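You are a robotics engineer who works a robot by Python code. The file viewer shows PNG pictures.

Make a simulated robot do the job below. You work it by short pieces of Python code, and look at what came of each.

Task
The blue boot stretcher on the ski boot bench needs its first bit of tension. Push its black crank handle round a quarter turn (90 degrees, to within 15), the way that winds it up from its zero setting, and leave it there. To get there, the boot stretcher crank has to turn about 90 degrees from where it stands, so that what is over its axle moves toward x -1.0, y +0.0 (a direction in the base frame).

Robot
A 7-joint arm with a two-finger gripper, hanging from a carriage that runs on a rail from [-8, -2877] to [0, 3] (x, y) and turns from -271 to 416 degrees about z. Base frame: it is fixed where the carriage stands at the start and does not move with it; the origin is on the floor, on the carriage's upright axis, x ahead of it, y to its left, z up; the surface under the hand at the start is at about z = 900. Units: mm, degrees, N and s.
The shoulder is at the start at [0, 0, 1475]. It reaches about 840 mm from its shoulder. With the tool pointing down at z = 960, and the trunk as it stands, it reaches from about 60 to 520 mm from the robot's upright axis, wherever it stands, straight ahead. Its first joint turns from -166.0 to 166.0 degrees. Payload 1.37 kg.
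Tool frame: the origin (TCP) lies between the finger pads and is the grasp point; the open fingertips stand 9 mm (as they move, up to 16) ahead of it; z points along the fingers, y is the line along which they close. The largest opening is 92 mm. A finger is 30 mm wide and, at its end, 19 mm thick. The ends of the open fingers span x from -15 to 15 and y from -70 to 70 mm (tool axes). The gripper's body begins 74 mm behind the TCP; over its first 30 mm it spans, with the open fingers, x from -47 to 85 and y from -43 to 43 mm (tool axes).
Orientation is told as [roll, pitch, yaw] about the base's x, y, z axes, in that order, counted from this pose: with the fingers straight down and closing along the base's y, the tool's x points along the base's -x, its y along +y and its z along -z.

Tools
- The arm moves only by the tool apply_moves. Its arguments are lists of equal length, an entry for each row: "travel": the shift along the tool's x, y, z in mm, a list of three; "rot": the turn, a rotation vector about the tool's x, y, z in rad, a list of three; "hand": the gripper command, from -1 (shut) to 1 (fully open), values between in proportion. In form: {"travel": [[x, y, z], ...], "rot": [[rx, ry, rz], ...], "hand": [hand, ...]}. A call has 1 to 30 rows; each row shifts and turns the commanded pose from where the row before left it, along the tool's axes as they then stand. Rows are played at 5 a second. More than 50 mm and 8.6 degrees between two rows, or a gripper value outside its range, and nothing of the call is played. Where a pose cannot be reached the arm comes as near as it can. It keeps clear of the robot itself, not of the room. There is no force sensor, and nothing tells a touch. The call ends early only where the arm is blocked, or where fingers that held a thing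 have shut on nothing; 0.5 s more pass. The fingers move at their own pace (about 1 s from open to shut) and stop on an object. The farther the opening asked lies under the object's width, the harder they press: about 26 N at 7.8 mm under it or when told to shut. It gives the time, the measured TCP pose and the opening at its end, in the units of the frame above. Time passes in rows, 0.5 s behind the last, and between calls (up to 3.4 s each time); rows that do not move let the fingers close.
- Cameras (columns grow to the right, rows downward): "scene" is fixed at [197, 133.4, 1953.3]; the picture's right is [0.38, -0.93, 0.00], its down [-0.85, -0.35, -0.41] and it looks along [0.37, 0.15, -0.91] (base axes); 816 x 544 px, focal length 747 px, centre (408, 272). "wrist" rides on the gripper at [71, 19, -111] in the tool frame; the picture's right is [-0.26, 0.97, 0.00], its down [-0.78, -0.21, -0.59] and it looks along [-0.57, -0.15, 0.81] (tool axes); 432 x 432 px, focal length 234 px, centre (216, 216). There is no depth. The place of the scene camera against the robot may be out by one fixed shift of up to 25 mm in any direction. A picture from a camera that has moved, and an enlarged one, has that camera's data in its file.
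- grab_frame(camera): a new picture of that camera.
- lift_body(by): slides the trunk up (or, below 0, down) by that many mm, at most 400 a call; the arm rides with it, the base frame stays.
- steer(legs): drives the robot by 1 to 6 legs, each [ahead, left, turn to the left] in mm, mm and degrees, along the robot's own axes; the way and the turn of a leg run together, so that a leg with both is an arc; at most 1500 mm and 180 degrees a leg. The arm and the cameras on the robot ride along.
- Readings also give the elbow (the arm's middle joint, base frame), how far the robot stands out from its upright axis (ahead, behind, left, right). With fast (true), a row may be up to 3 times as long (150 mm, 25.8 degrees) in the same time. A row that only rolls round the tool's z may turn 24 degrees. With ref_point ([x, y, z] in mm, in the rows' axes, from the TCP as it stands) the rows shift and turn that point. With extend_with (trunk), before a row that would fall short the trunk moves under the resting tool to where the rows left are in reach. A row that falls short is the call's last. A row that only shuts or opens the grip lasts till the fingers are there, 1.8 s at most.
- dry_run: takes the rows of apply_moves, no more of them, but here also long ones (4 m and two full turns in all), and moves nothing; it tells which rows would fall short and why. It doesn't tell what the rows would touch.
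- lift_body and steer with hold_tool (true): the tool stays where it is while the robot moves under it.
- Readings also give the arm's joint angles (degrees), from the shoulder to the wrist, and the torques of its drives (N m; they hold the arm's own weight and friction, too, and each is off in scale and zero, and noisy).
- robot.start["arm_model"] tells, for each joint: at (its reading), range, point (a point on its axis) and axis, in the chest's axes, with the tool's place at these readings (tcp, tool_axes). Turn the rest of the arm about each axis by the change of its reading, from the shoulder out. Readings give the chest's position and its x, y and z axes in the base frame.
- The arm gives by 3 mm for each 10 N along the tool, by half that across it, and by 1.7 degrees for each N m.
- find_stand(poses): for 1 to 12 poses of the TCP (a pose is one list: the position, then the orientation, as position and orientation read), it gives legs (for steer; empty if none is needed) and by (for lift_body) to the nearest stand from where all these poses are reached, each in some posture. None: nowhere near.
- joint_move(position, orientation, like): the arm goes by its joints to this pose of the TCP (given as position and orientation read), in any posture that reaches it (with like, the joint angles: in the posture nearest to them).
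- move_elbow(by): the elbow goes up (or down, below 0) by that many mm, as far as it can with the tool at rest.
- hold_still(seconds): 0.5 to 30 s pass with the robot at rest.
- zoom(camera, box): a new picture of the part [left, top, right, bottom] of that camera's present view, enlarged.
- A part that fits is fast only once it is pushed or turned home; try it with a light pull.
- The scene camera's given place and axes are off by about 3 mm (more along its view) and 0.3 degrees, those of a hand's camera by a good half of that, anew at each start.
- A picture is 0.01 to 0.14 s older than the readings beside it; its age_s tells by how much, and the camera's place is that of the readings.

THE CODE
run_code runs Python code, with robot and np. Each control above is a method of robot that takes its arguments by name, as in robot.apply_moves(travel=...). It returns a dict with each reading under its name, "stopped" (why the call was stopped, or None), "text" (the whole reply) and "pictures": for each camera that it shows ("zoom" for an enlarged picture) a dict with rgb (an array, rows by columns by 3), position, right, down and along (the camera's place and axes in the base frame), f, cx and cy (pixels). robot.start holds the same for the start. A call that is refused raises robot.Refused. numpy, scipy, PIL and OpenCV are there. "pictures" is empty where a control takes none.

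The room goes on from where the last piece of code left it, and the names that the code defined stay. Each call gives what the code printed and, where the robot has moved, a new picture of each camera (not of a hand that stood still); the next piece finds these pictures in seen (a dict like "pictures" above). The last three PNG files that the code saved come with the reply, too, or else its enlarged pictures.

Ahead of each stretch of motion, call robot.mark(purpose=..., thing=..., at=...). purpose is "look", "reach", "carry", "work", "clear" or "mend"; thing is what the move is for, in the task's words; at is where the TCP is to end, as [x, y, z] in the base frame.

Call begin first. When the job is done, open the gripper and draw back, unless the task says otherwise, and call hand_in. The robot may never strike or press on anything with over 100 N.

Request:
begin()

```text
The code runs in /workdir/runs/start0.
t: 0.0
position: [292.8, -56.5, 1149.4]
orientation: [0.0, 0.0, 0.0]
gripper_width: 91.6
joint angles: [-0.9, -48.5, 91.1, 72.6, 0.0, -115.2, 0.9]
joint torques: [-0.79, 3.59, 12.12, 9.12, -1.19, -0.16, -0.03]
elbow: [13.3, -0.4, 1281.2]
trunk travel left (down, up): [-514.0, 146.0]
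robot x, y, heading: [-1.7, 3.4, 0.1]
stands out: [341.0, 186.0, 136.0, 127.0]
chest position: [-0.6, 0.9, 1474.0]
chest axes: [[1.0, 0.0, 0.0], [0.0, 1.0, 0.0], [0.0, 0.0, 1.0]]
at 0 s; pictures: scene, wrist
```

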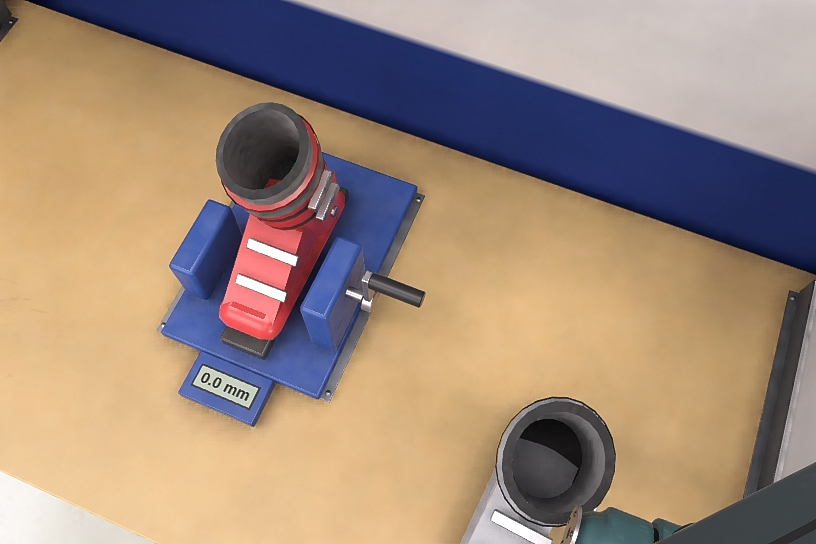

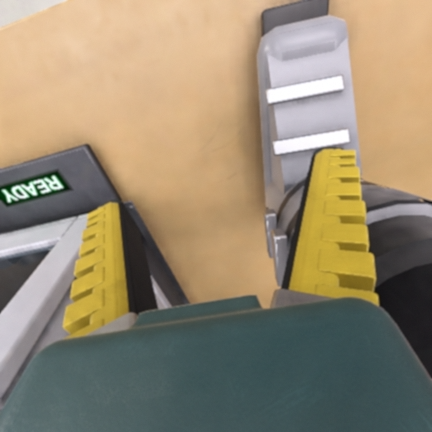

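```python
import numpy as np
from PIL import Image
print({k:v for k,v in robot.start.items() if k not in('pictures',)})
for k,p in robot.start['pictures'].items():
    print(k,{a:b for a,b in p.items() if a!='rgb'})
z=robot.zoom(camera='scene',box=[310,230,446,366])
zp=z['pictures']['zoom']
print({a:b for a,b in zp.items() if a!='rgb'}, zp['rgb'].shape)
z2=robot.zoom(camera='scene',box=[130,90,470,440])
```

```text
{'stopped': None, 'text': 't: 0.0\nposition: [292.8, -56.5, 1149.4]\norientation: [0.0, 0.0, 0.0]\ngripper_width: 91.6\njoint angles: [-0.9, -48.5, 91.1, 72.6, 0.0, -115.2, 0.9]\njoint torques: [-0.79, 3.59, 12.12, 9.12, -1.19, -0.16, -0.03]\nelbow: [13.3, -0.4, 1281.2]\ntrunk travel left (down, up): [-514.0, 146.0]\nrobot x, y, heading: [-1.7, 3.4, 0.1]\nstands out: [341.0, 186.0, 136.0, 127.0]\nchest position: [-0.6, 0.9, 1474.0]\nchest axes: [[1.0, 0.0, 0.0], [0.0, 1.0, 0.0], [0.0, 0.0, 1.0]]', 't': 0.0, 'position': [292.8, -56.5, 1149.4], 'orientation': [0.0, 0.0, 0.0], 'gripper_width': 91.6, 'joint angles': [-0.9, -48.5, 91.1, 72.6, 0.0, -115.2, 0.9], 'joint torques': [-0.79, 3.59, 12.12, 9.12, -1.19, -0.16, -0.03], 'elbow': [13.3, -0.4, 1281.2], 'trunk travel left (down, up)': [-514.0, 146.0], 'robot x, y, heading': [-1.7, 3.4, 0.1], 'stands out': [341.0, 186.0, 136.0, 127.0], 'chest position': [-0.6, 0.9, 1474.0], 'chest axes': [[1.0, 0.0, 0.0], [0.0, 1.0, 0.0], [0.0, 0.0, 1.0]], 'arm_model': {'at': [-0.91, -48.52, 91.1, 72.59, 0.0, -115.16, 0.91], 'range': [[-164.0, 164.0], [-66.0, 124.0], [-26.0, 95.0], [2.0, 147.0], [-164.0, 164.0], [-115.0, 115.0], [-172.0, 172.0]], 'point': [[0.0, 0.0, 98.3], [0.0, 0.0, 0.0], [-116.8, -1.9, -103.2], [14.5, 0.2, -194.3], [113.7, 1.8, -186.4], [293.9, -55.7, -102.2], [293.9, -55.7, -172.2]], 'axis': [[0.0, 0.0, -1.0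], [0.0159, -0.9999, 0.0], [0.0159, -0.9999, 0.0], [0.0159, -0.9999, 0.0], [0.905, 0.0144, 0.4252], [0.0159, -0.9999, 0.0], [0.0, 0.0, -1.0]], 'slides': [False, False, False, False, False, False, False], 'tcp': [293.9, -55.7, -325.1], 'tool_axes': [[-1.0, 0.0, 0.0], [0.0, 1.0, 0.0], [0.0, 0.0, -1.0]]}}
scene {'position': array([ 197. ,  133.4, 1953.3]), 'right': array([ 0.3785, -0.9256,  0.    ]), 'down': array([-0.8463, -0.3461, -0.405 ]), 'along': array([ 0.3748,  0.1533, -0.9143]), 'f': 747.3, 'cx': 408.0, 'cy': 272.0, 'age_s': 0.086}
wrist {'position': array([ 223. ,  -36.2, 1260.6]), 'right': array([ 2.611e-01,  9.653e-01, -4.000e-04]), 'down': array([ 0.7797, -0.2106,  0.5896]), 'along': array([ 0.5691, -0.1543, -0.8077]), 'f': 233.7, 'cx': 216.0, 'cy': 216.0, 'age_s': 0.04}
{'position': array([ 197. ,  133.4, 1953.3]), 'right': array([ 0.3785, -0.9256,  0.    ]), 'down': array([-0.8463, -0.3461, -0.405 ]), 'along': array([ 0.3748,  0.1533, -0.9143]), 'f': 2989.3, 'cx': 528.0, 'cy': 168.0, 'age_s': 0.086} (544, 816, 3)
at 0 s; pictures: 002_zoom.png, 003_zoom.png
```

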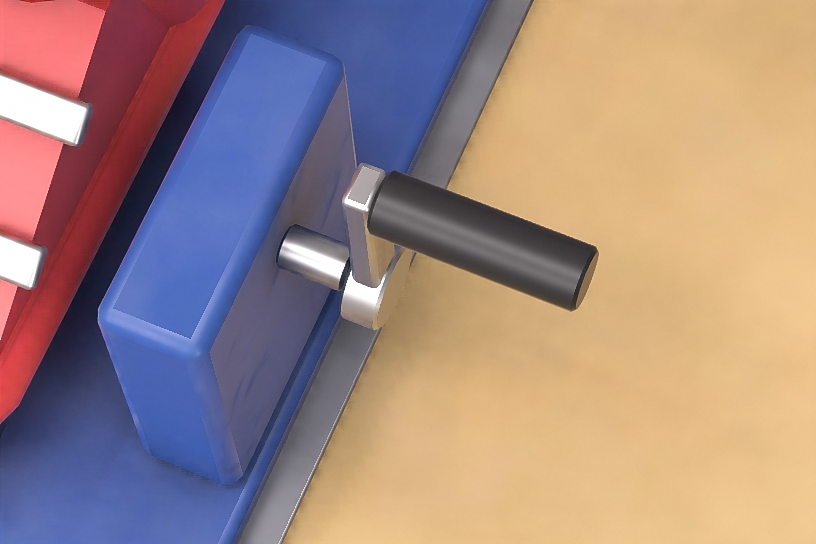

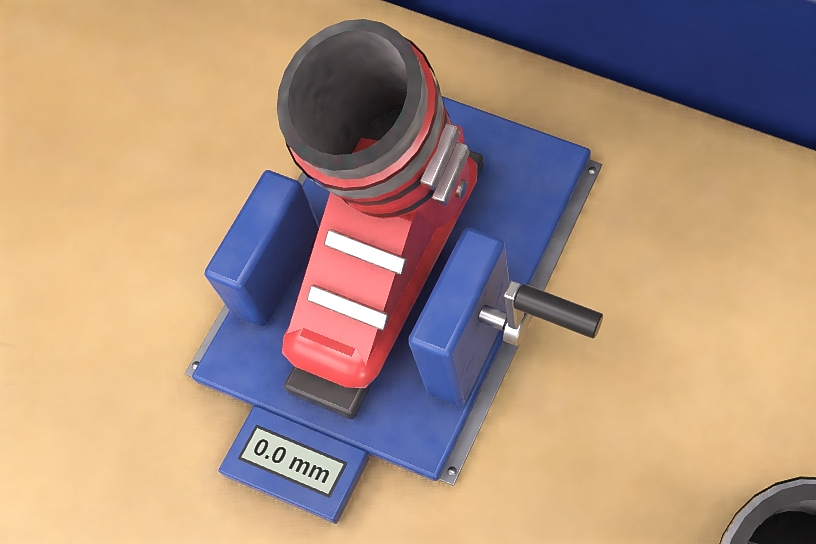

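```python
S=robot.start['pictures']['scene']
def ray(p,u,v):
    d=p['along']+p['right']*(u-p['cx'])/p['f']+p['down']*(v-p['cy'])/p['f']
    return np.array(p['position'],float),d/np.linalg.norm(d)
def atz(p,u,v,z):
    o,d=ray(p,u,v); return o+d*(z-o[2])/d[2]
def aty(p,u,v,y):
    o,d=ray(p,u,v); return o+d*(y-o[1])/d[1]
def proj(p,P):
    q=np.array(P,float)-p['position']
    return np.array([p['cx']+p['f']*(q@p['right'])/(q@p['along']),p['cy']+p['f']*(q@p['down'])/(q@p['along'])])
np.set_printoptions(precision=1,suppress=True)
z2p=z2['pictures']['zoom']
for n,(u,v) in dict(fl=(186,374),fr=(455,486),br=(602,164)).items():
    print(n,atz(z2p,u,v,902))
for n,(u,v) in dict(blk_bot_fr=(238,487),blk_bot_fl=(148,457)).items():
    for zz in (915,920,925): print(n,atz(zp,u,v,zz))
for n,(u,v) in dict(top_fr=(203,352),top_fl=(98,316),top_br=(345,60),top_bl=(245,25),axle0=(290,247),hub=(385,292),armtop=(365,186),h0=(385,203),h1=(586,277)).items():
    print(n,[atz(zp,u,v,zz) for zz in (980,1020,1060,1100)])
for n,(u,v) in dict(edge1=(0,472),edge2=(157,544),back1=(100,25),back2=(800,270),boot2=(556,461),red=(265,153)).items():
    print(n,[atz(S,u,v,zz) for zz in (900,1100,1150,1200)])
a=robot.zoom(camera='scene',box=[335,255,435,325])
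b=robot.zoom(camera='scene',box=[440,290,816,544])
```

```text
fl [398.5 618.9 902. ]
fr [397.  335.2 902. ]
br [763.  335.7 902. ]
blk_bot_fr [465.7 357.  915. ]
blk_bot_fr [464.4 355.9 920. ]
blk_bot_fr [463.1 354.8 925. ]
blk_bot_fl [463.7 392.  915. ]
blk_bot_fl [462.4 390.8 920. ]
blk_bot_fl [461.1 389.5 925. ]
top_fr [array([488.8, 374.5, 980. ]), array([ 476.8,  364.6, 1020. ]), array([ 464.8,  354.7, 1060. ]), array([ 452.8,  344.7, 1100. ])]
top_fl [array([487.1, 413.9, 980. ]), array([ 475.1,  402.4, 1020. ]), array([ 463.2,  390.9, 1060. ]), array([ 451.3,  379.3, 1100. ])]
top_br [array([610.5, 374.1, 980. ]), array([ 593.5,  364.2, 1020. ]), array([ 576.5,  354.3, 1060. ]), array([ 559.5,  344.4, 1100. ])]
top_bl [array([609.7, 413.4, 980. ]), array([ 592.7,  401.9, 1020. ]), array([ 575.8,  390.4, 1060. ]), array([ 558.8,  378.9, 1100. ])]
axle0 [array([536.1, 362.6, 980. ]), array([ 522.2,  353.2, 1020. ]), array([ 508.3,  343.8, 1060. ]), array([ 494.3,  334.4, 1100. ])]
hub [array([533.2, 324.9, 980. ]), array([ 519.3,  317.1, 1020. ]), array([ 505.5,  309.2, 1060. ]), array([ 491.7,  301.3, 1100. ])]
armtop [array([567.6, 347.5, 980. ]), array([ 552.4,  338.7, 1020. ]), array([ 537.1,  329.9, 1060. ]), array([ 521.9,  321.1, 1100. ])]
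h0 [array([564.3, 338.4, 980. ]), array([ 549.2,  329.9, 1020. ]), array([ 534.1,  321.5, 1060. ]), array([ 519. ,  313.1, 1100. ])]
h1 [array([565., 262., 980.]), array([ 549.9,  256.7, 1020. ]), array([ 534.8,  251.4, 1060. ]), array([ 519.6,  246.1, 1100. ])]
edge1 [array([136.9, 716.4, 900. ]), array([ 148.3,  605.7, 1100. ]), array([ 151.2,  578. , 1150. ]), array([ 154. ,  550.3, 1200. ])]
edge2 [array([137.1, 468.9, 900. ]), array([ 148.5,  405.2, 1100. ]), array([ 151.3,  389.3, 1150. ]), array([ 154.2,  373.4, 1200. ])]
back1 [array([ 869.8, 1009.6,  900. ]), array([ 742.1,  843.2, 1100. ]), array([ 710.1,  801.6, 1150. ]), array([ 678.2,  760. , 1200. ])]
back2 [array([ 860.9, -248.7,  900. ]), array([ 734.8, -176.2, 1100. ]), array([ 703.3, -158. , 1150. ]), array([ 671.8, -139.9, 1200. ])]
boot2 [array([441.2,  11.6, 900. ]), array([ 394.8,   34.8, 1100. ]), array([ 383.2,   40.5, 1150. ]), array([ 371.6,   46.3, 1200. ])]
red [array([738.8, 611.2, 900. ]), array([ 635.9,  520.5, 1100. ]), array([ 610.2,  497.8, 1150. ]), array([ 584.5,  475.1, 1200. ])]
at 0 s; pictures: 004_zoom.png, 005_zoom.png
```

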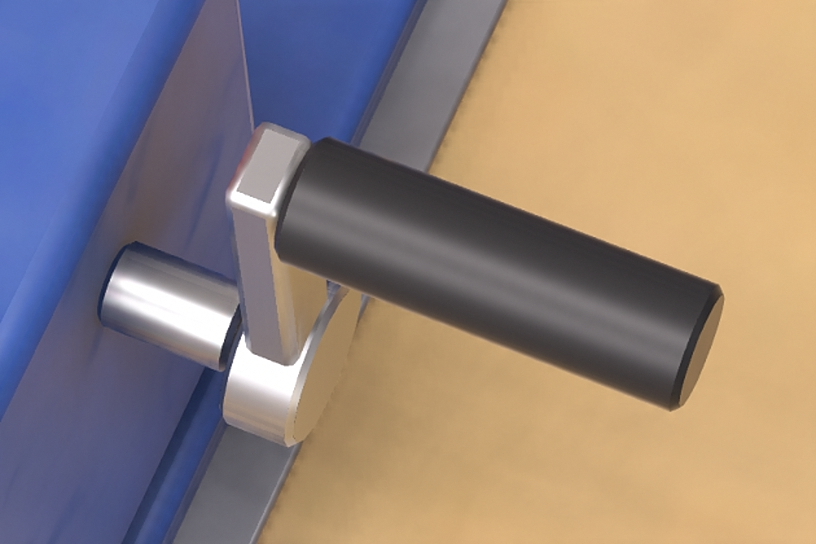

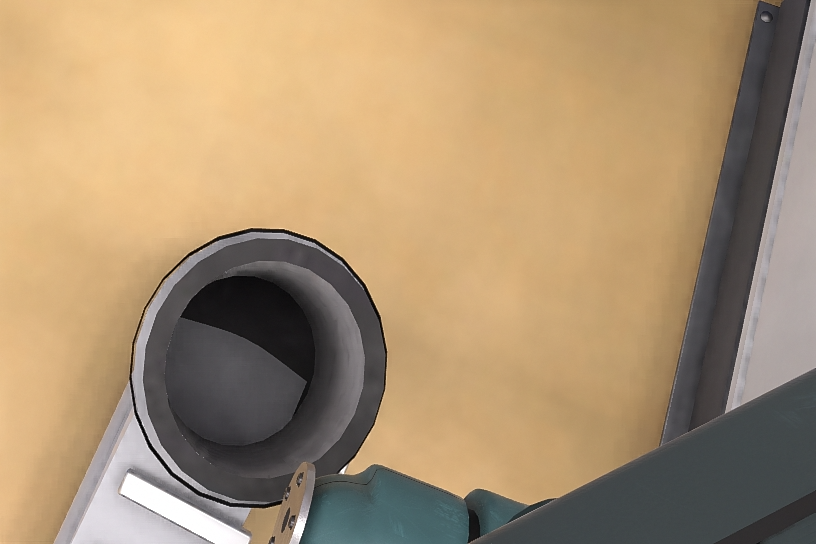

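```python
from scipy.spatial.transform import Rotation as Ro, Slerp
R0=np.diag([-1.,1,-1])
def Rof(o): return Ro.from_euler('xyz',o,degrees=True).as_matrix()@R0
def oof(R): return Ro.from_matrix(R@R0.T).as_euler('xyz',degrees=True)
def Rt(t): # closing across the handle, camera on the -y side, leaned t deg about -y
    return Ro.from_rotvec([0,-np.radians(t),0]).as_matrix()@Rof([0,0,90])
def rows(p0,Ra,poses):
    tr=[];ro=[]
    p=np.array(p0,float);R=Ra
    for q,Q in poses:
        tr.append([float(x) for x in R.T@(np.array(q)-p)]); ro.append([float(x) for x in Ro.from_matrix(R.T@Q).as_rotvec()])
        p=np.array(q,float);R=Q
    return tr,ro
np.set_printoptions(precision=2,suppress=True)
print(Rt(30),oof(Rt(30)))
C=np.array([521,280,1016.]);r=80
def hp(a): return C+r*np.array([-np.sin(np.radians(a)),0,np.cos(np.radians(a))])
p0=np.array(robot.start['position']);Ra=Rof(robot.start['orientation'])
for t0,t1 in((0,90),(15,75),(20,70),(30,60),(45,45)):
    pre=hp(0)-Rt(t0)[:,2]*90
    poses=[(p0+[-10,0,90],Ra),(np.array([360,130,1250]),Slerp([0,1],Ro.from_matrix([Ra,Rt(t0)]))(0.55).as_matrix()),(pre,Rt(t0)),(hp(0),Rt(t0))]
    for a in range(10,91,10): poses.append((hp(a),Rt(t0+(t1-t0)*a/90)))
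    tr,ro=rows(p0,Ra,poses)
    try:
        d=robot.dry_run(travel=tr,rot=ro,hand=[0.3]*len(tr))
        print(t0,t1,d['text'])
    except robot.Refused as e: print('ref',e)
    print(robot.find_stand(poses=[[float(x) for x in list(q)+list(oof(Q))] for q,Q in poses[2:]])['text'])
```

```text
[[-0.   -0.87  0.5 ]
 [-1.    0.    0.  ]
 [-0.   -0.5  -0.87]] [-30.   0.  90.]
0 90 would fall short: row 1, 2, 3 (row 1: joint 3, 6 at its end (1 is at the shoulder); short by 81.0 mm and 0.0 degrees; another posture of the arm reaches the last pose; with extend_with the robot looks for a place from which the rows are in reach)
legs: None
by: None
15 75 would fall short: row 1, 2, 3 (row 1: joint 3, 6 at its end (1 is at the shoulder); short by 81.0 mm and 0.0 degrees; another posture of the arm reaches the last pose; with extend_with the robot looks for a place from which the rows are in reach)
legs: []
by: -100.0
20 70 would fall short: row 1, 2 (row 1: joint 3, 6 at its end (1 is at the shoulder); short by 81.0 mm and 0.0 degrees; another posture of the arm reaches the last pose; with extend_with the robot looks for a place from which the rows are in reach)
legs: []
by: -100.0
30 60 would fall short: row 1, 2 (row 1: joint 3, 6 at its end (1 is at the shoulder); short by 81.0 mm and 0.0 degrees; another posture of the arm reaches the last pose; with extend_with the robot looks for a place from which the rows are in reach)
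legs: []
by: -100.0
45 45 would fall short: row 1, 2 (row 1: joint 3, 6 at its end (1 is at the shoulder); short by 81.0 mm and 0.0 degrees; another posture of the arm reaches the last pose; with extend_with the robot looks for a place from which the rows are in reach)
legs: []
by: -100.0
at 0 s; pictures: scene, wrist
```

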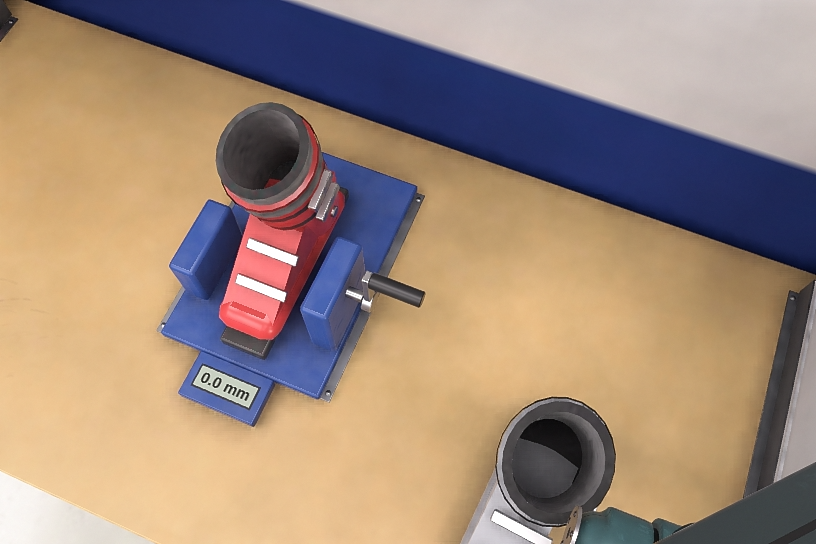

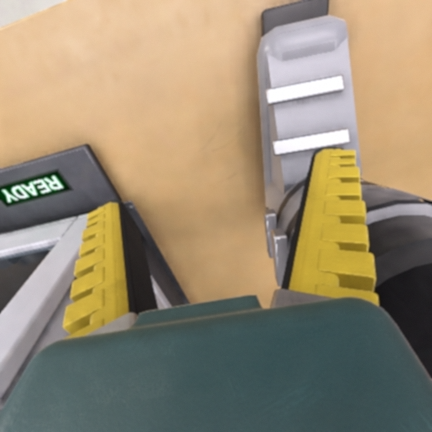

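```python
from scipy.optimize import least_squares
M=robot.start['arm_model']
at=np.array(M['at']);rng=np.array(M['range']);PT=np.array(M['point']);AX=np.array(M['axis']);AX/=np.linalg.norm(AX,axis=1)[:,None]
chest=np.array(robot.start['chest position'])
def fk(q,ch=None):
    ch=chest if ch is None else ch
    R=np.eye(3);t=np.zeros(3);pts=[]
    for i in range(7):
        pts.append(R@PT[i]+t+ch)
        Ri=Ro.from_rotvec(AX[i]*np.radians(q[i]-at[i])).as_matrix()
        t=t+R@(PT[i]-Ri@PT[i]);R=R@Ri
    return R@np.array(M['tcp'])+t+ch,R@np.array(M['tool_axes']).T,np.array(pts)
def ik(p,Rr,q0,ch=None,w=0.02):
    q0=np.clip(q0,rng[:,0]+1e-3,rng[:,1]-1e-3)
    def f(q):
        a,b,_=fk(q,ch); return np.r_[a-p,300*Ro.from_matrix(b@Rr.T).as_rotvec(),w*(q-q0)]
    s=least_squares(f,q0,bounds=(rng[:,0],rng[:,1]))
    return s.x,np.linalg.norm(s.fun[:6])
np.set_printoptions(precision=0,suppress=True,linewidth=200)
for t0,t1 in((20,70),(25,75),(30,70),(45,45)):
    q=np.array([-35,0,40,50,0,-70,-60.])
    print(t0,t1)
    for P,Q in [(hp(0)-Rt(t0)[:,2]*90,Rt(t0))]+[(hp(a),Rt(t0+(t1-t0)*a/90)) for a in (0,30,60,90)]:
        q,e=ik(P,Q,q); pts=fk(q)[2]
        print(P,q,round(e,1),pts[3],pts[5])
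# grey boot: straps seen by both cameras
W=robot.start['pictures']['wrist']
def tri(obs):
    A=np.zeros((3,3));b=np.zeros(3);rs=[ray(*o) for o in obs]
    for o,d in rs:
        Pm=np.eye(3)-np.outer(d,d);A+=Pm;b+=Pm@o
    X=np.linalg.solve(A,b)
    return X,[float(np.linalg.norm(np.cross(X-o,d))) for o,d in rs]
bp=b['pictures']['zoom']
print(tri([(bp,124,482),(W,348,136)]))
w=robot.zoom(camera='wrist',box=[216,100,432,316])
```

```text
20 70
[ 490.  280. 1181.] [-41.  22.  47.  42. -13. -95. -52.] 0.0 [ 164.  142. 1306.] [ 414.  280. 1390.]
[ 521.  280. 1096.] [-39.  29.  33.  33. -12. -80. -51.] 0.0 [ 180.  144. 1297.] [ 445.  280. 1305.]
[ 481.  280. 1085.] [-46.   7.  38.  53. -27. -72. -42.] 0.0 [ 107.  111. 1234.] [ 348.  280. 1264.]
[ 452.  280. 1056.] [-52.  -2.  31.  58. -48. -58. -22.] 0.0 [  60.   77. 1197.] [ 273.  280. 1189.]
[ 441.  280. 1016.] [-51.   2.  15.  51. -83. -48.  12.] 0.0 [  52.   66. 1179.] [ 232.  280. 1092.]
25 75
[ 483.  280. 1178.] [-43.  16.  49.  47. -17. -93. -51.] 0.0 [ 145.  135. 1289.] [ 389.  280. 1380.]
[ 521.  280. 1096.] [-40.  24.  36.  37. -16. -77. -49.] 0.0 [ 165.  139. 1283.] [ 427.  280. 1298.]
[ 481.  280. 1085.] [-47.   4.  38.  54. -32. -68. -39.] 0.0 [  97.  104. 1226.] [ 333.  280. 1252.]
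[ 452.  280. 1056.] [-52.  -3.  28.  58. -56. -54. -16.] 0.0 [  55.   72. 1193.] [ 262.  280. 1173.]
[ 441.  280. 1016.] [-51.   4.  12.  48. -93. -48.  21.] 0.0 [  54.   67. 1178.] [ 226.  280. 1074.]
30 70
[ 476.  280. 1174.] [-44.  10.  50.  52. -21. -89. -49.] 0.0 [ 128.  127. 1273.] [ 365.  280. 1367.]
[ 521.  280. 1096.] [-41.  20.  37.  40. -20. -74. -47.] 0.0 [ 152.  133. 1270.] [ 410.  280. 1289.]
[ 481.  280. 1085.] [-47.   3.  38.  54. -33. -66. -37.] 0.0 [  93.  102. 1224.] [ 328.  280. 1247.]
[ 452.  280. 1056.] [-52.  -3.  30.  57. -53. -55. -18.] 0.0 [  57.   74. 1195.] [ 265.  280. 1178.]
[ 441.  280. 1016.] [-51.   2.  16.  51. -83. -48.  12.] 0.0 [  52.   67. 1180.] [ 232.  280. 1092.]
45 45
[ 457.  280. 1160.] [-50.  -2.  47.  63. -34. -77. -41.] 0.0 [  82.   99. 1232.] [ 300.  280. 1317.]
[ 521.  280. 1096.] [-44.  11.  35.  48. -34. -62. -39.] 0.0 [ 119.  115. 1237.] [ 363.  280. 1254.]
[ 481.  280. 1085.] [-47.   3.  37.  54. -35. -65. -36.] 0.0 [  90.  100. 1221.] [ 323.  280. 1243.]
[ 452.  280. 1056.] [-50.  -2.  36.  56. -37. -64. -31.] 0.0 [  71.   87. 1209.] [ 294.  280. 1214.]
[ 441.  280. 1016.] [-51.  -1.  31.  54. -40. -59. -25.] 0.0 [  66.   83. 1201.] [ 283.  280. 1174.]
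(array([ 326.,   75., 1022.]), [3.001616619680794, 3.00161661968073])
at 0 s; pictures: 017_zoom.png
```

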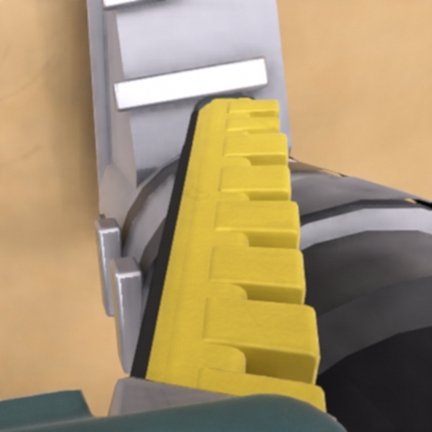

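```python
wp=w['pictures']['zoom']
sp=[(131,375),(145,305),(185,252),(255,229),(325,247),(372,298),(386,365),(372,430),(270,507),(200,492),(150,443)]
wpnts=[(302,217),(330,206),(358,201),(400,201),(430,208)]
for zz in (1120,1140,1160,1170,1180,1190,1200):
    P=np.array([atz(bp,u,v,zz)[:2] for u,v in sp])
    s=least_squares(lambda c:np.linalg.norm(P-c[:2],axis=1)-c[2],[380,40,60]).x
    print(zz,s,np.array([np.linalg.norm(atz(wp,u,v,zz)[:2]-s[:2])-s[2] for u,v in wpnts]))
```

```text
1120 [392.  38.  68.] [-20. -16. -12.  -8.  -4.]
1140 [387.  40.  67.] [-6. -4. -4. -4. -5.]
1160 [382.  42.  65.] [10. 11.  9.  6.  3.]
1170 [380.  43.  64.] [19. 19. 18. 14. 10.]
1180 [378.  45.  63.] [28. 28. 26. 22. 18.]
1190 [375.  46.  62.] [38. 37. 35. 31. 27.]
1200 [373.  47.  62.] [47. 47. 45. 41. 37.]
at 0 s; pictures: none, as the robot has not moved
```

```python
T0=25
pre=hp(0)-Rt(T0)[:,2]*80
def bez(P,s):
    P=[np.array(p,float) for p in P]
    while len(P)>1: P=[a*(1-s)+b*s for a,b in zip(P[:-1],P[1:])]
    return P[0]
def gpts(op):
    h=op/2+24
    f=[(x,y,z) for x in(-15,15) for y in(-h,-op/2,op/2,h) for z in(16,-10,-40,-74)]
    bd=[(x,y,z) for x in(-47,20,85) for y in(-43,0,43) for z in(-74,-104)]
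    return np.array(f+bd,float)
def clear(P,Q,op):
    X=P+gpts(op)@Q.T
    dr=np.maximum(np.linalg.norm(X[:,:2]-[385,41],axis=1)-66,0);dz=np.maximum(X[:,2]-1150,0)
    return np.hypot(dr,dz).min()
N=16
ctrl=[p0,[300,-65,1225],[330,130,1255],pre-Rt(T0)[:,2]*70+[0,-10,0],pre]
path=[];q=at.copy();hands=[]
for i in range(1,N+1):
    u=i/N;s=0.5*u+0.5*(3*u*u-2*u**3)
    tl=T0*(1-(1-s)**4)
    Q=Ro.from_rotvec([0,-np.radians(tl),0]).as_matrix()@Rof([0,0,90*(0.6*u+0.4*(3*u*u-2*u**3))])
    P=bez(ctrl,s);path.append((P,Q));hands.append(max(0.25,1-0.2*i))
    q,e=ik(P,Q,q)
    print(i,P,oof(Q),q,round(e,1),round(clear(P,Q,92)),round(clear(P,Q,58)))
tr,ro=rows(p0,Ra,path)
print(np.linalg.norm(tr,axis=1),np.degrees(np.linalg.norm(ro,axis=1)).round(1).tolist())
print(robot.dry_run(travel=tr,rot=ro,hand=hands)['text'])
```

```text
1 [ 294.  -56. 1160.] [-0. -3.  4.] [  -1.  -51.   92.   77.   -0. -114.   -3.] 0.0 18 24
2 [ 296.  -51. 1173.] [-1. -7.  8.] [  -2.  -54.   92.   82.   -0. -112.   -7.] 0.0 20 23
3 [ 300.  -40. 1186.] [ -3. -11.  14.] [  -4.  -57.   92.   87.   -1. -110.  -10.] 0.0 27 27
4 [ 306.  -21. 1199.] [ -5. -14.  20.] [  -9.  -58.   92.   90.   -2. -109.  -11.] 0.0 35 35
5 [ 315.    5. 1211.] [ -8. -16.  26.] [ -15.  -58.   92.   91.   -5. -107.  -12.] 0.0 44 44
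6 [ 328.   38. 1220.] [-11. -17.  33.] [ -22.  -55.   92.   89.   -8. -106.  -13.] 0.0 49 47
7 [ 343.   75. 1227.] [-14. -17.  40.] [ -29.  -50.   93.   83.  -11. -105.  -14.] 0.0 55 52
8 [ 362.  114. 1230.] [-17. -16.  47.] [ -34.  -42.   93.   74.  -13. -104.  -17.] 0.0 65 60
9 [ 383.  153. 1229.] [-19. -15.  54.] [ -38.  -32.   91.   64.  -15. -103.  -20.] 0.0 76 72
10 [ 404.  188. 1225.] [-21. -13.  61.] [ -40.  -22.   87.   55.  -16. -101.  -24.] 0.0 93 91
11 [ 426.  218. 1219.] [-23. -10.  67.] [-42. -12.  82.  47. -16. -98. -28.] 0.0 120 117
12 [ 445.  243. 1210.] [-24.  -8.  73.] [-42.  -4.  77.  41. -17. -95. -33.] 0.0 122 122
13 [ 461.  260. 1199.] [-24.  -6.  78.] [-43.   3.  72.  36. -17. -92. -37.] 0.0 121 121
14 [ 474.  271. 1188.] [-25.  -3.  82.] [-43.   8.  68.  32. -17. -89. -42.] 0.0 119 119
15 [ 482.  277. 1178.] [-25.  -2.  87.] [-42.  11.  66.  30. -17. -87. -46.] 0.0 117 117
16 [ 487.  280. 1169.] [-25.   0.  90.] [-42.  12.  64.  28. -17. -85. -49.] 0.0 113 113
[11. 14. 18. 24. 30. 36. 41. 44. 44. 42. 38. 32. 26. 20. 15. 11.] [5.1, 6.0, 6.5, 6.7, 6.8, 6.9, 6.9, 6.8, 6.8, 6.6, 6.4, 6.1, 5.7, 5.2, 4.5, 3.8]
every row is in reach
at 0 s; pictures: scene, wrist
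```

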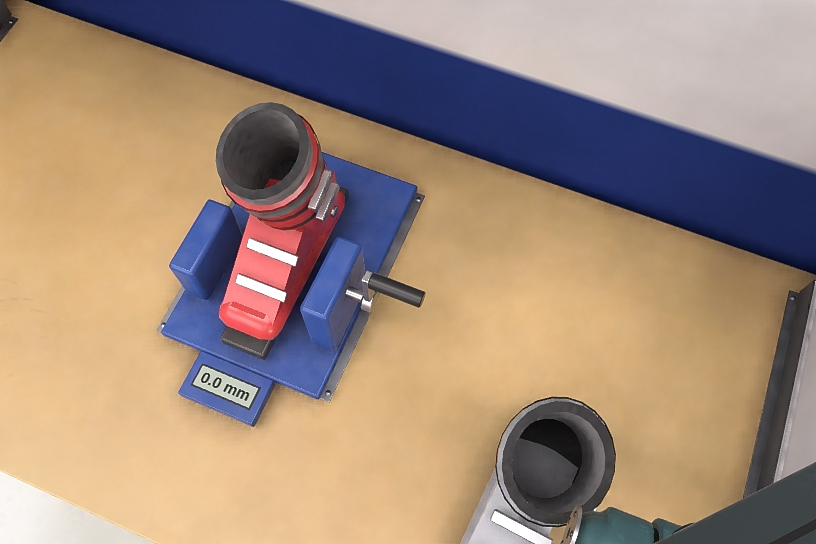

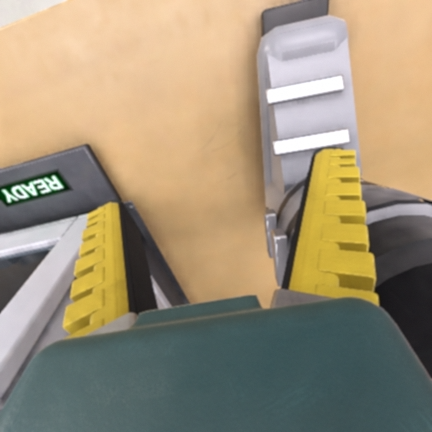

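```python
keep={n:robot.zoom(camera='scene',box=bx)['pictures']['zoom'] for n,bx in dict(blk=[270,230,450,360],disp=[160,340,340,430],back=[340,160,476,250]).items()}
robot.mark(purpose='reach',thing='black crank handle of the boot stretcher',at=[float(x) for x in hp(0)])
m=robot.apply_moves(travel=tr,rot=ro,hand=hands)
print(m['text'])
```

```text
t: 3.7
position: [487.1, 282.1, 1167.8]
orientation: [-24.9, 0.0, 90.2]
gripper_width: 57.8
joint angles: [-42.5, 12.4, 64.1, 26.8, -16.6, -84.5, -48.8]
joint torques: [-0.57, 12.99, 14.37, 9.96, -1.46, 0.37, -0.08]
elbow: [140.1, 130.3, 1321.1]
joints allow a turn about the tool's z of: [220.0, -120.0]
trunk travel left (down, up): [-514.0, 146.0]
robot x, y, heading: [-1.7, 3.4, 0.1]
stands out: [535.0, 94.0, 373.0, 94.0]
chest position: [-0.6, 0.9, 1474.0]
chest axes: [[1.0, 0.0, 0.0001], [0.0, 1.0, 0.0], [-0.0001, 0.0, 1.0]]
at 4 s; pictures: scene, wrist, 020_zoom.png, 021_zoom.png, 022_zoom.png
```

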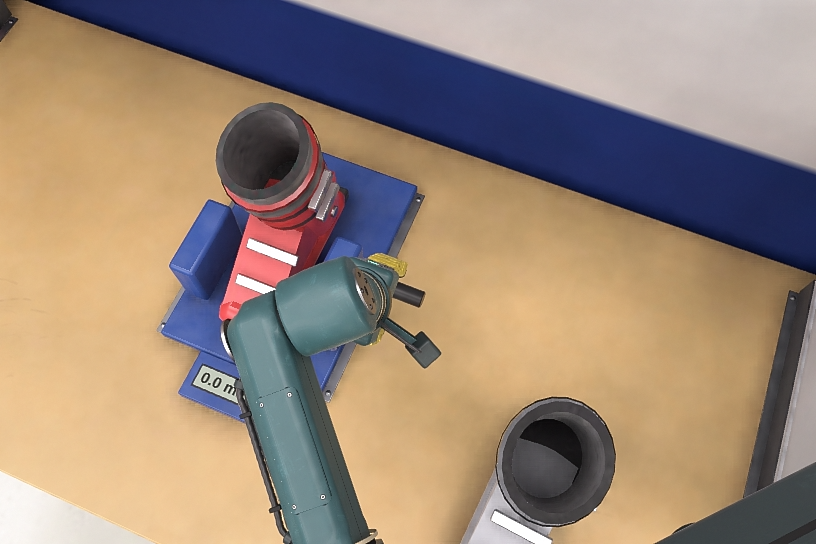

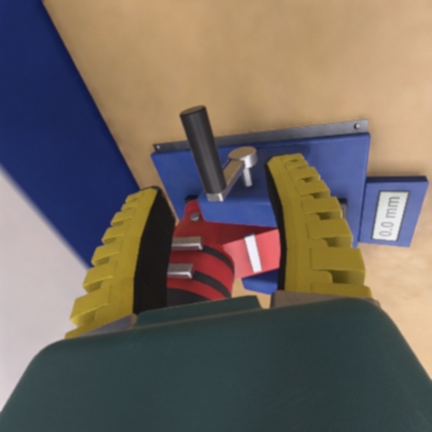

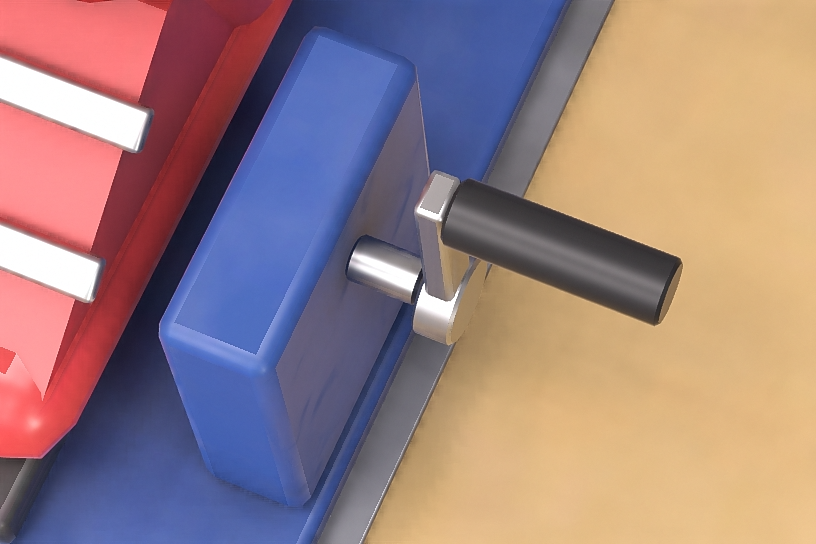

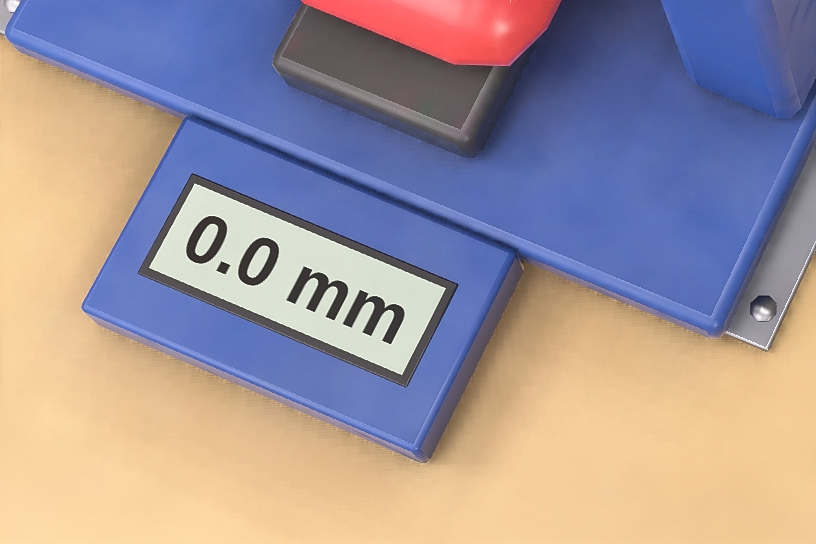

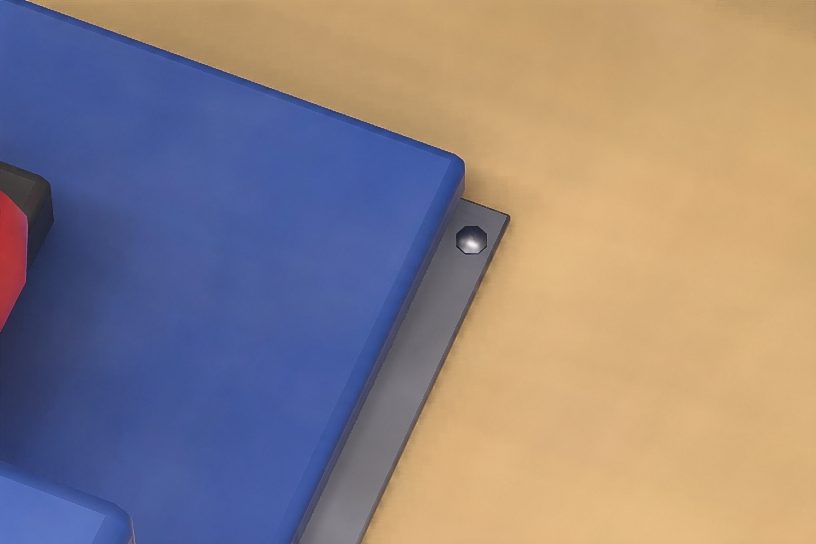

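```python
W1=seen['wrist'];S1=seen['scene']
w1=robot.zoom(camera='wrist',box=[165,98,273,206])['pictures']['zoom']
w2=robot.zoom(camera='wrist',box=[292,110,432,250])['pictures']['zoom']
w3=robot.zoom(camera='wrist',box=[140,135,284,279])['pictures']['zoom']
for n,p in dict(a=w1,b=w2,c=w3).items():
    Image.fromarray(p['rgb']).resize((864,864),Image.BICUBIC).save(f'w_{n}.png')
print({a:b for a,b in w1.items() if a!='rgb'})
```

```text
{'position': array([ 423.,  212., 1260.]), 'right': array([-1.,  0., -0.]), 'down': array([-0.,  1.,  1.]), 'along': array([ 0.,  1., -1.]), 'f': 934.7, 'cx': 204.0, 'cy': 472.0, 'age_s': 0.037}
at 4 s; pictures: w_a.png, w_b.png, w_c.png
```

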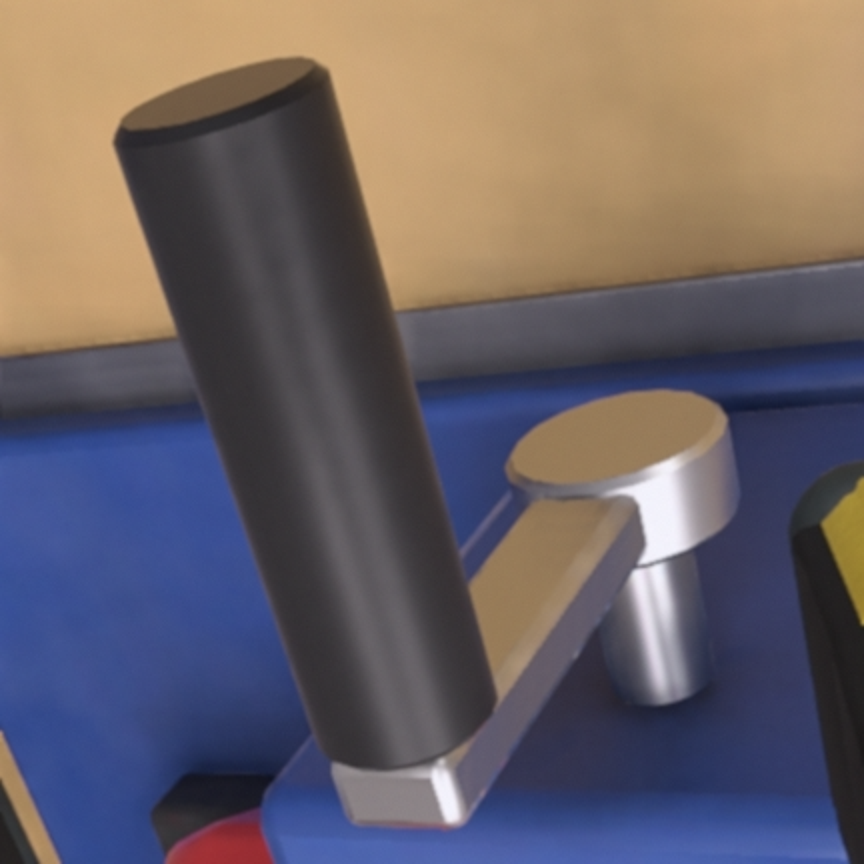

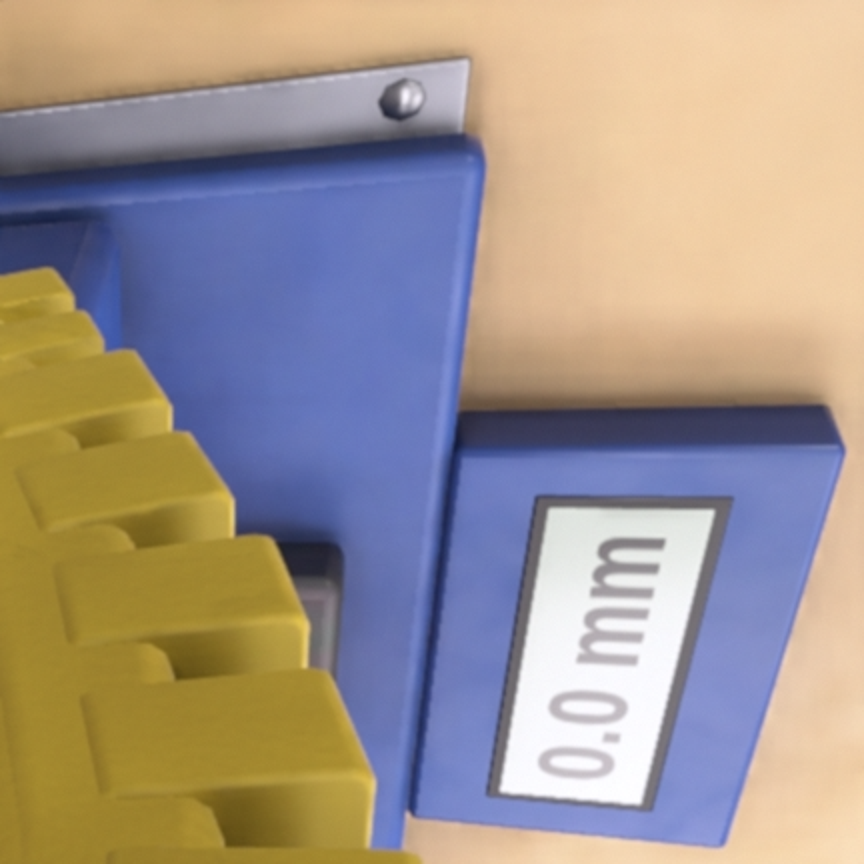

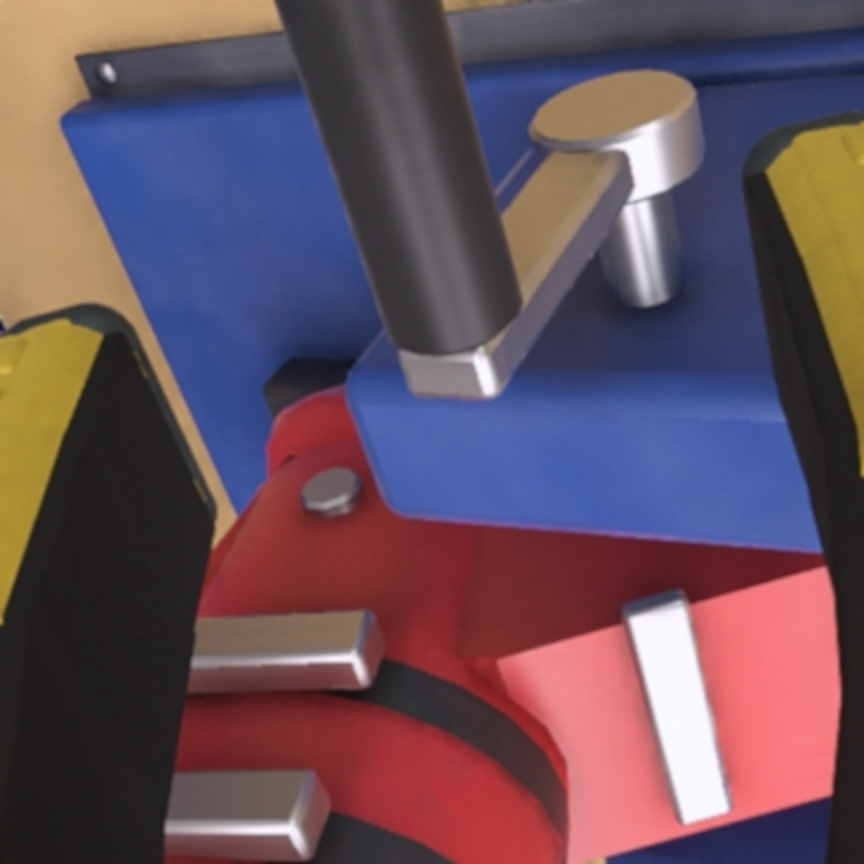

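```python
np.set_printoptions(precision=1,suppress=True,linewidth=200)
ap=a['pictures']['zoom'] if isinstance(a,dict) else None
print(ap is None)
D,B,K=keep['disp'],keep['back'],keep['blk']
obs={
'screwF':[(D,763,308),(w2,201,49.5)],
'cornF':[(D,769,349),(w2,234.5,29)],
'd1':[(D,459,283),(w2,268,248)],
'd2':[(D,406,387),(w2,366.5,248.5)],
'd3':[(D,138,273),(w2,326.5,405.5)],
'd4':[(D,191,174),(w2,243.5,398.5)],
'screwB':[(B,471,240),(w3,52.5,36.5)],
'cornB':[(B,510,215),(w3,38,27.5)],
'hend':[(K,671,292),(w1,110,47.5)],
'hub':[(K,468,301),(w1,308.5,219)],
'armtop':[(K,438,194),(w1,197.5,398.5)],
'strap':[(K,143,130),(w3,327.5,303.5)],
'gstrap':[(bp,124,482),(wp,265,72)],
}
def shifted(p,x):
    sc=abs(p['position'][2]-1953.3)<1
    q=dict(p)
    if sc:
        Rr=Ro.from_rotvec(np.radians(x[3:6])).as_matrix()
        q['position']=p['position']+x[:3]
        for k in('right','down','along'): q[k]=Rr@p[k]
    return q
def res(x,usez):
    out=list(x[:3]/15)+list(x[3:6]/0.35)
    for n,o in obs.items():
        oo=[(shifted(p,x),u,v) for p,u,v in o]
        (o1,d1),(o2,d2)=ray(*oo[0]),ray(*oo[1]);nn=np.cross(d1,d2);nn/=np.linalg.norm(nn)
        out.append((o1-o2)@nn/(2.5 if n=='gstrap' else 0.7))
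        if usez and n in('cornF','cornB'): out.append((tri(oo)[0][2]-902)/3)
    return out
for usez in(0,1):
    s=least_squares(res,np.zeros(6),args=(usez,));xs=s.x
    print(xs,s.fun)
    for n,o in obs.items():
        print(n,tri([(shifted(p,xs),u,v) for p,u,v in o])[0],tri(o))
g=robot.zoom(camera='scene',box=[320,240,480,380])['pictures']['zoom']
print(proj(shifted(g,xs),W1['position']),proj(g,W1['position']))
```

```text
True
[ 6.1 -0.5  4.6 -0.  -0.   0. ] [ 0.4 -0.   0.3 -0.1 -0.1  0.1  0.2 -0.1  0.2 -0.   0.2 -0.4 -0.3  0.3  0.2 -0.4 -0.2  0.2  0.5]
screwF [415.1 341.8 909.1] (array([413.3, 348.5, 886. ]), [1.9742106608412824, 1.9742106608412853])
cornF [403.8 334.5 909.7] (array([401.6, 341. , 886.5]), [1.8095221924848794, 1.809522192484944])
d1 [382.6 429.  927.6] (array([379.3, 434.2, 916.2]), [2.6707889280175796, 2.6707889280177186])
d2 [347.4 429.6 926.6] (array([343.4, 434.8, 915.4]), [2.4454273159361, 2.4454273159362647])
d3 [347.6 523.  927.5] (array([343.8, 527.4, 920.3]), [2.8767354790510984, 2.8767354790510016])
d4 [382.4 523.4 927.2] (array([379. , 527.5, 920.3]), [3.3216970219313557, 3.3216970219312056])
screwB [756.1 339.9 911.9] (array([737.8, 334.8, 930.4]), [1.9120912988968177, 1.9120912988968286])
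cornB [769.5 334.1 907.5] (array([750.6, 329.2, 926.2]), [1.5598476530366057, 1.5598476530367034])
hend [ 526.9  244.8 1101.7] (array([ 508.3,  240.3, 1129.7]), [1.3044894284844926, 1.3044894284844812])
hub [ 526.3  312.5 1031.5] (array([ 518.9,  310. , 1039.5]), [3.9056216484207775, 3.905621648420814])
armtop [ 527.   319.1 1109.2] (array([ 519.5,  316.3, 1115.1]), [3.5785025478194217, 3.5785025478192964])
strap [ 537.1  430.9 1042.1] (array([ 532.5,  429.8, 1043. ]), [3.8003825678914147, 3.8003825678913317])
gstrap [ 331.1   74.6 1019.4] (array([ 326.3,   74.6, 1022.9]), [2.9236376230778043, 2.923637623077848])
[ 3.  -2.  16.7 -0.   0.   0. ] [ 0.2 -0.1  1.1 -0.1  0.   0.   0.2 -0.1  0.4  0.2  0.   0.3 -0.4 -0.3  0.3  0.   0.3 -0.5 -0.2  0.1  0.2]
screwF [414.9 344.2 902.5] (array([413.3, 348.5, 886. ]), [1.9742106608412824, 1.9742106608412853])
cornF [403.4 336.8 903.1] (array([401.6, 341. , 886.5]), [1.8095221924848794, 1.809522192484944])
d1 [381.9 432.9 921.6] (array([379.3, 434.2, 916.2]), [2.6707889280175796, 2.6707889280177186])
d2 [346.  433.5 920.6] (array([343.4, 434.8, 915.4]), [2.4454273159361, 2.4454273159362647])
d3 [346.3 528.5 921.6] (array([343.8, 527.4, 920.3]), [2.8767354790510984, 2.8767354790510016])
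d4 [381.7 529.  921.2] (array([379. , 527.5, 920.3]), [3.3216970219313557, 3.3216970219312056])
screwB [761.3 341.9 906.5] (array([737.8, 334.8, 930.4]), [1.9120912988968177, 1.9120912988968286])
cornB [774.8 336.  902.1] (array([750.6, 329.2, 926.2]), [1.5598476530366057, 1.5598476530367034])
hend [ 528.6  245.3 1099.1] (array([ 508.3,  240.3, 1129.7]), [1.3044894284844926, 1.3044894284844812])
hub [ 528.   314.2 1027.7] (array([ 518.9,  310. , 1039.5]), [3.9056216484207775, 3.905621648420814])
armtop [ 528.7  321.  1106.7] (array([ 519.5,  316.3, 1115.1]), [3.5785025478194217, 3.5785025478192964])
strap [ 539.   434.6 1038.4] (array([ 532.5,  429.8, 1043. ]), [3.8003825678914147, 3.8003825678913317])
gstrap [ 328.6   72.7 1024.1] (array([ 326.3,   74.6, 1022.9]), [2.9236376230778043, 2.923637623077848])
[477.1 398.5] [491.1 370.7]
at 4 s; pictures: 028_zoom.png
```

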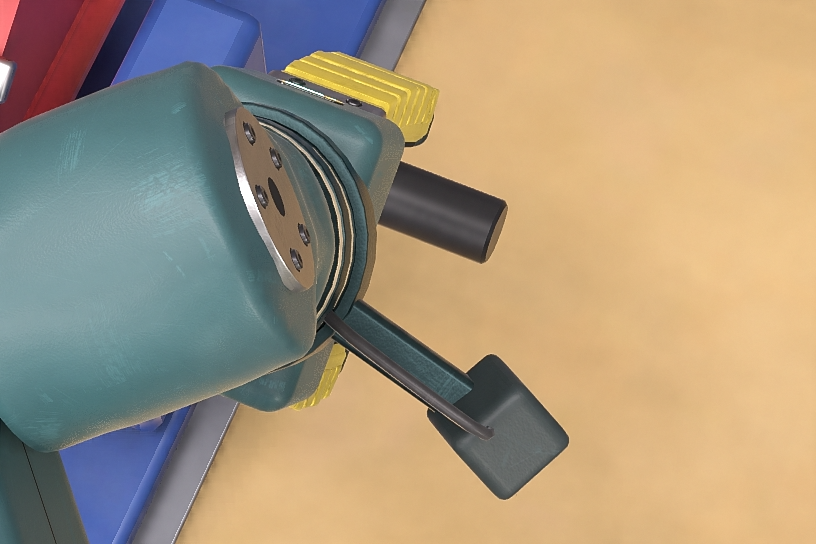

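```python
C=np.array([527.7,279,1029.2]);r=71.0
def cur(m): return np.array(m['position']),Rof(m['orientation'])
pc,Rc=cur(m)
G=hp(0)+4*Rt(T0)[:,2]
ps=[pc,G-Rt(T0)[:,2]*45,G]
path=[(bez(ps,s),Rt(T0)) for s in(0.15,0.38,0.62,0.82,0.94,1.0)]
tr,ro=rows(pc,Rc,path)
arc=[(hp(a_)+4*Rt(T0+50*a_/90)[:,2],Rt(T0+50*a_/90)) for a_ in range(6,91,6)]
t2,r2=rows(pc,Rc,path+arc)
d=robot.dry_run(travel=t2,rot=r2,hand=[0.25]*len(t2));print(d['text'])
if 'every row' in d['text']:
    robot.mark(purpose='reach',thing='black crank handle of the boot stretcher',at=[float(x) for x in G])
    m=robot.apply_moves(travel=tr,rot=ro,hand=[0.25]*len(tr));print(G,m['text'])
```

```text
every row is in reach
[ 529.4  279.  1096.6] t: 5.4
position: [530.0, 277.5, 1097.1]
orientation: [-25.0, 0.1, 90.0]
gripper_width: 57.8
joint angles: [-38.8, 23.9, 47.5, 19.0, -16.2, -71.2, -48.6]
joint torques: [-0.75, 14.71, 14.36, 10.18, -1.58, 0.27, -0.1]
elbow: [174.4, 138.6, 1314.9]
joints allow a turn about the tool's z of: [220.0, -120.0]
trunk travel left (down, up): [-514.0, 146.0]
robot x, y, heading: [-1.7, 3.4, 0.1]
stands out: [578.0, 94.0, 371.0, 94.0]
chest position: [-0.6, 0.9, 1474.0]
chest axes: [[1.0, 0.0, 0.0], [0.0, 1.0, 0.0], [0.0, 0.0, 1.0]]
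at 5 s; pictures: scene, wrist
```

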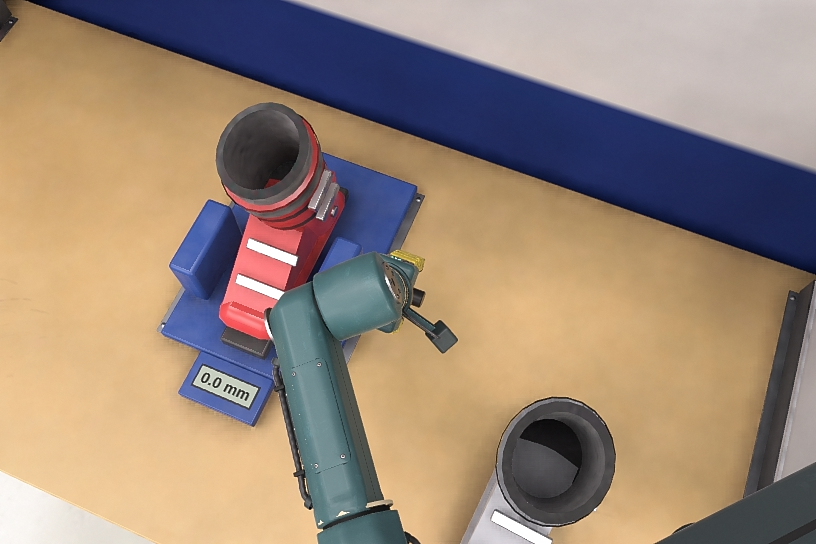

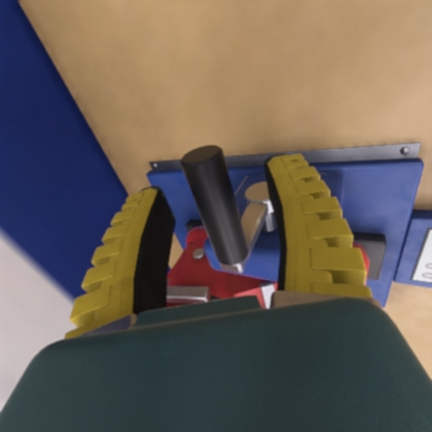

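```python
from PIL import ImageDraw
w4=robot.zoom(camera='wrist',box=[150,138,294,282])['pictures']['zoom']
def overlay(p,ang,name,k=2):
    im=Image.fromarray(p['rgb']);im=im.resize((im.width*k,im.height*k),Image.BICUBIC);dr=ImageDraw.Draw(im)
    def circ(c,y,rr,col):
        dr.line([tuple(k*proj(p,[c[0]+rr*np.cos(t),y,c[2]+rr*np.sin(t)])) for t in np.linspace(0,2*np.pi,50)],fill=col)
    circ(hp(ang),245.5,11,'lime');circ(hp(ang),315,11,'lime');circ(C,313.5,16,'cyan')
    im.save(name)
overlay(w4,0,'o4.png');overlay(w1,0,'o1.png')
```

```text
at 5 s; pictures: o4.png, o1.png
```

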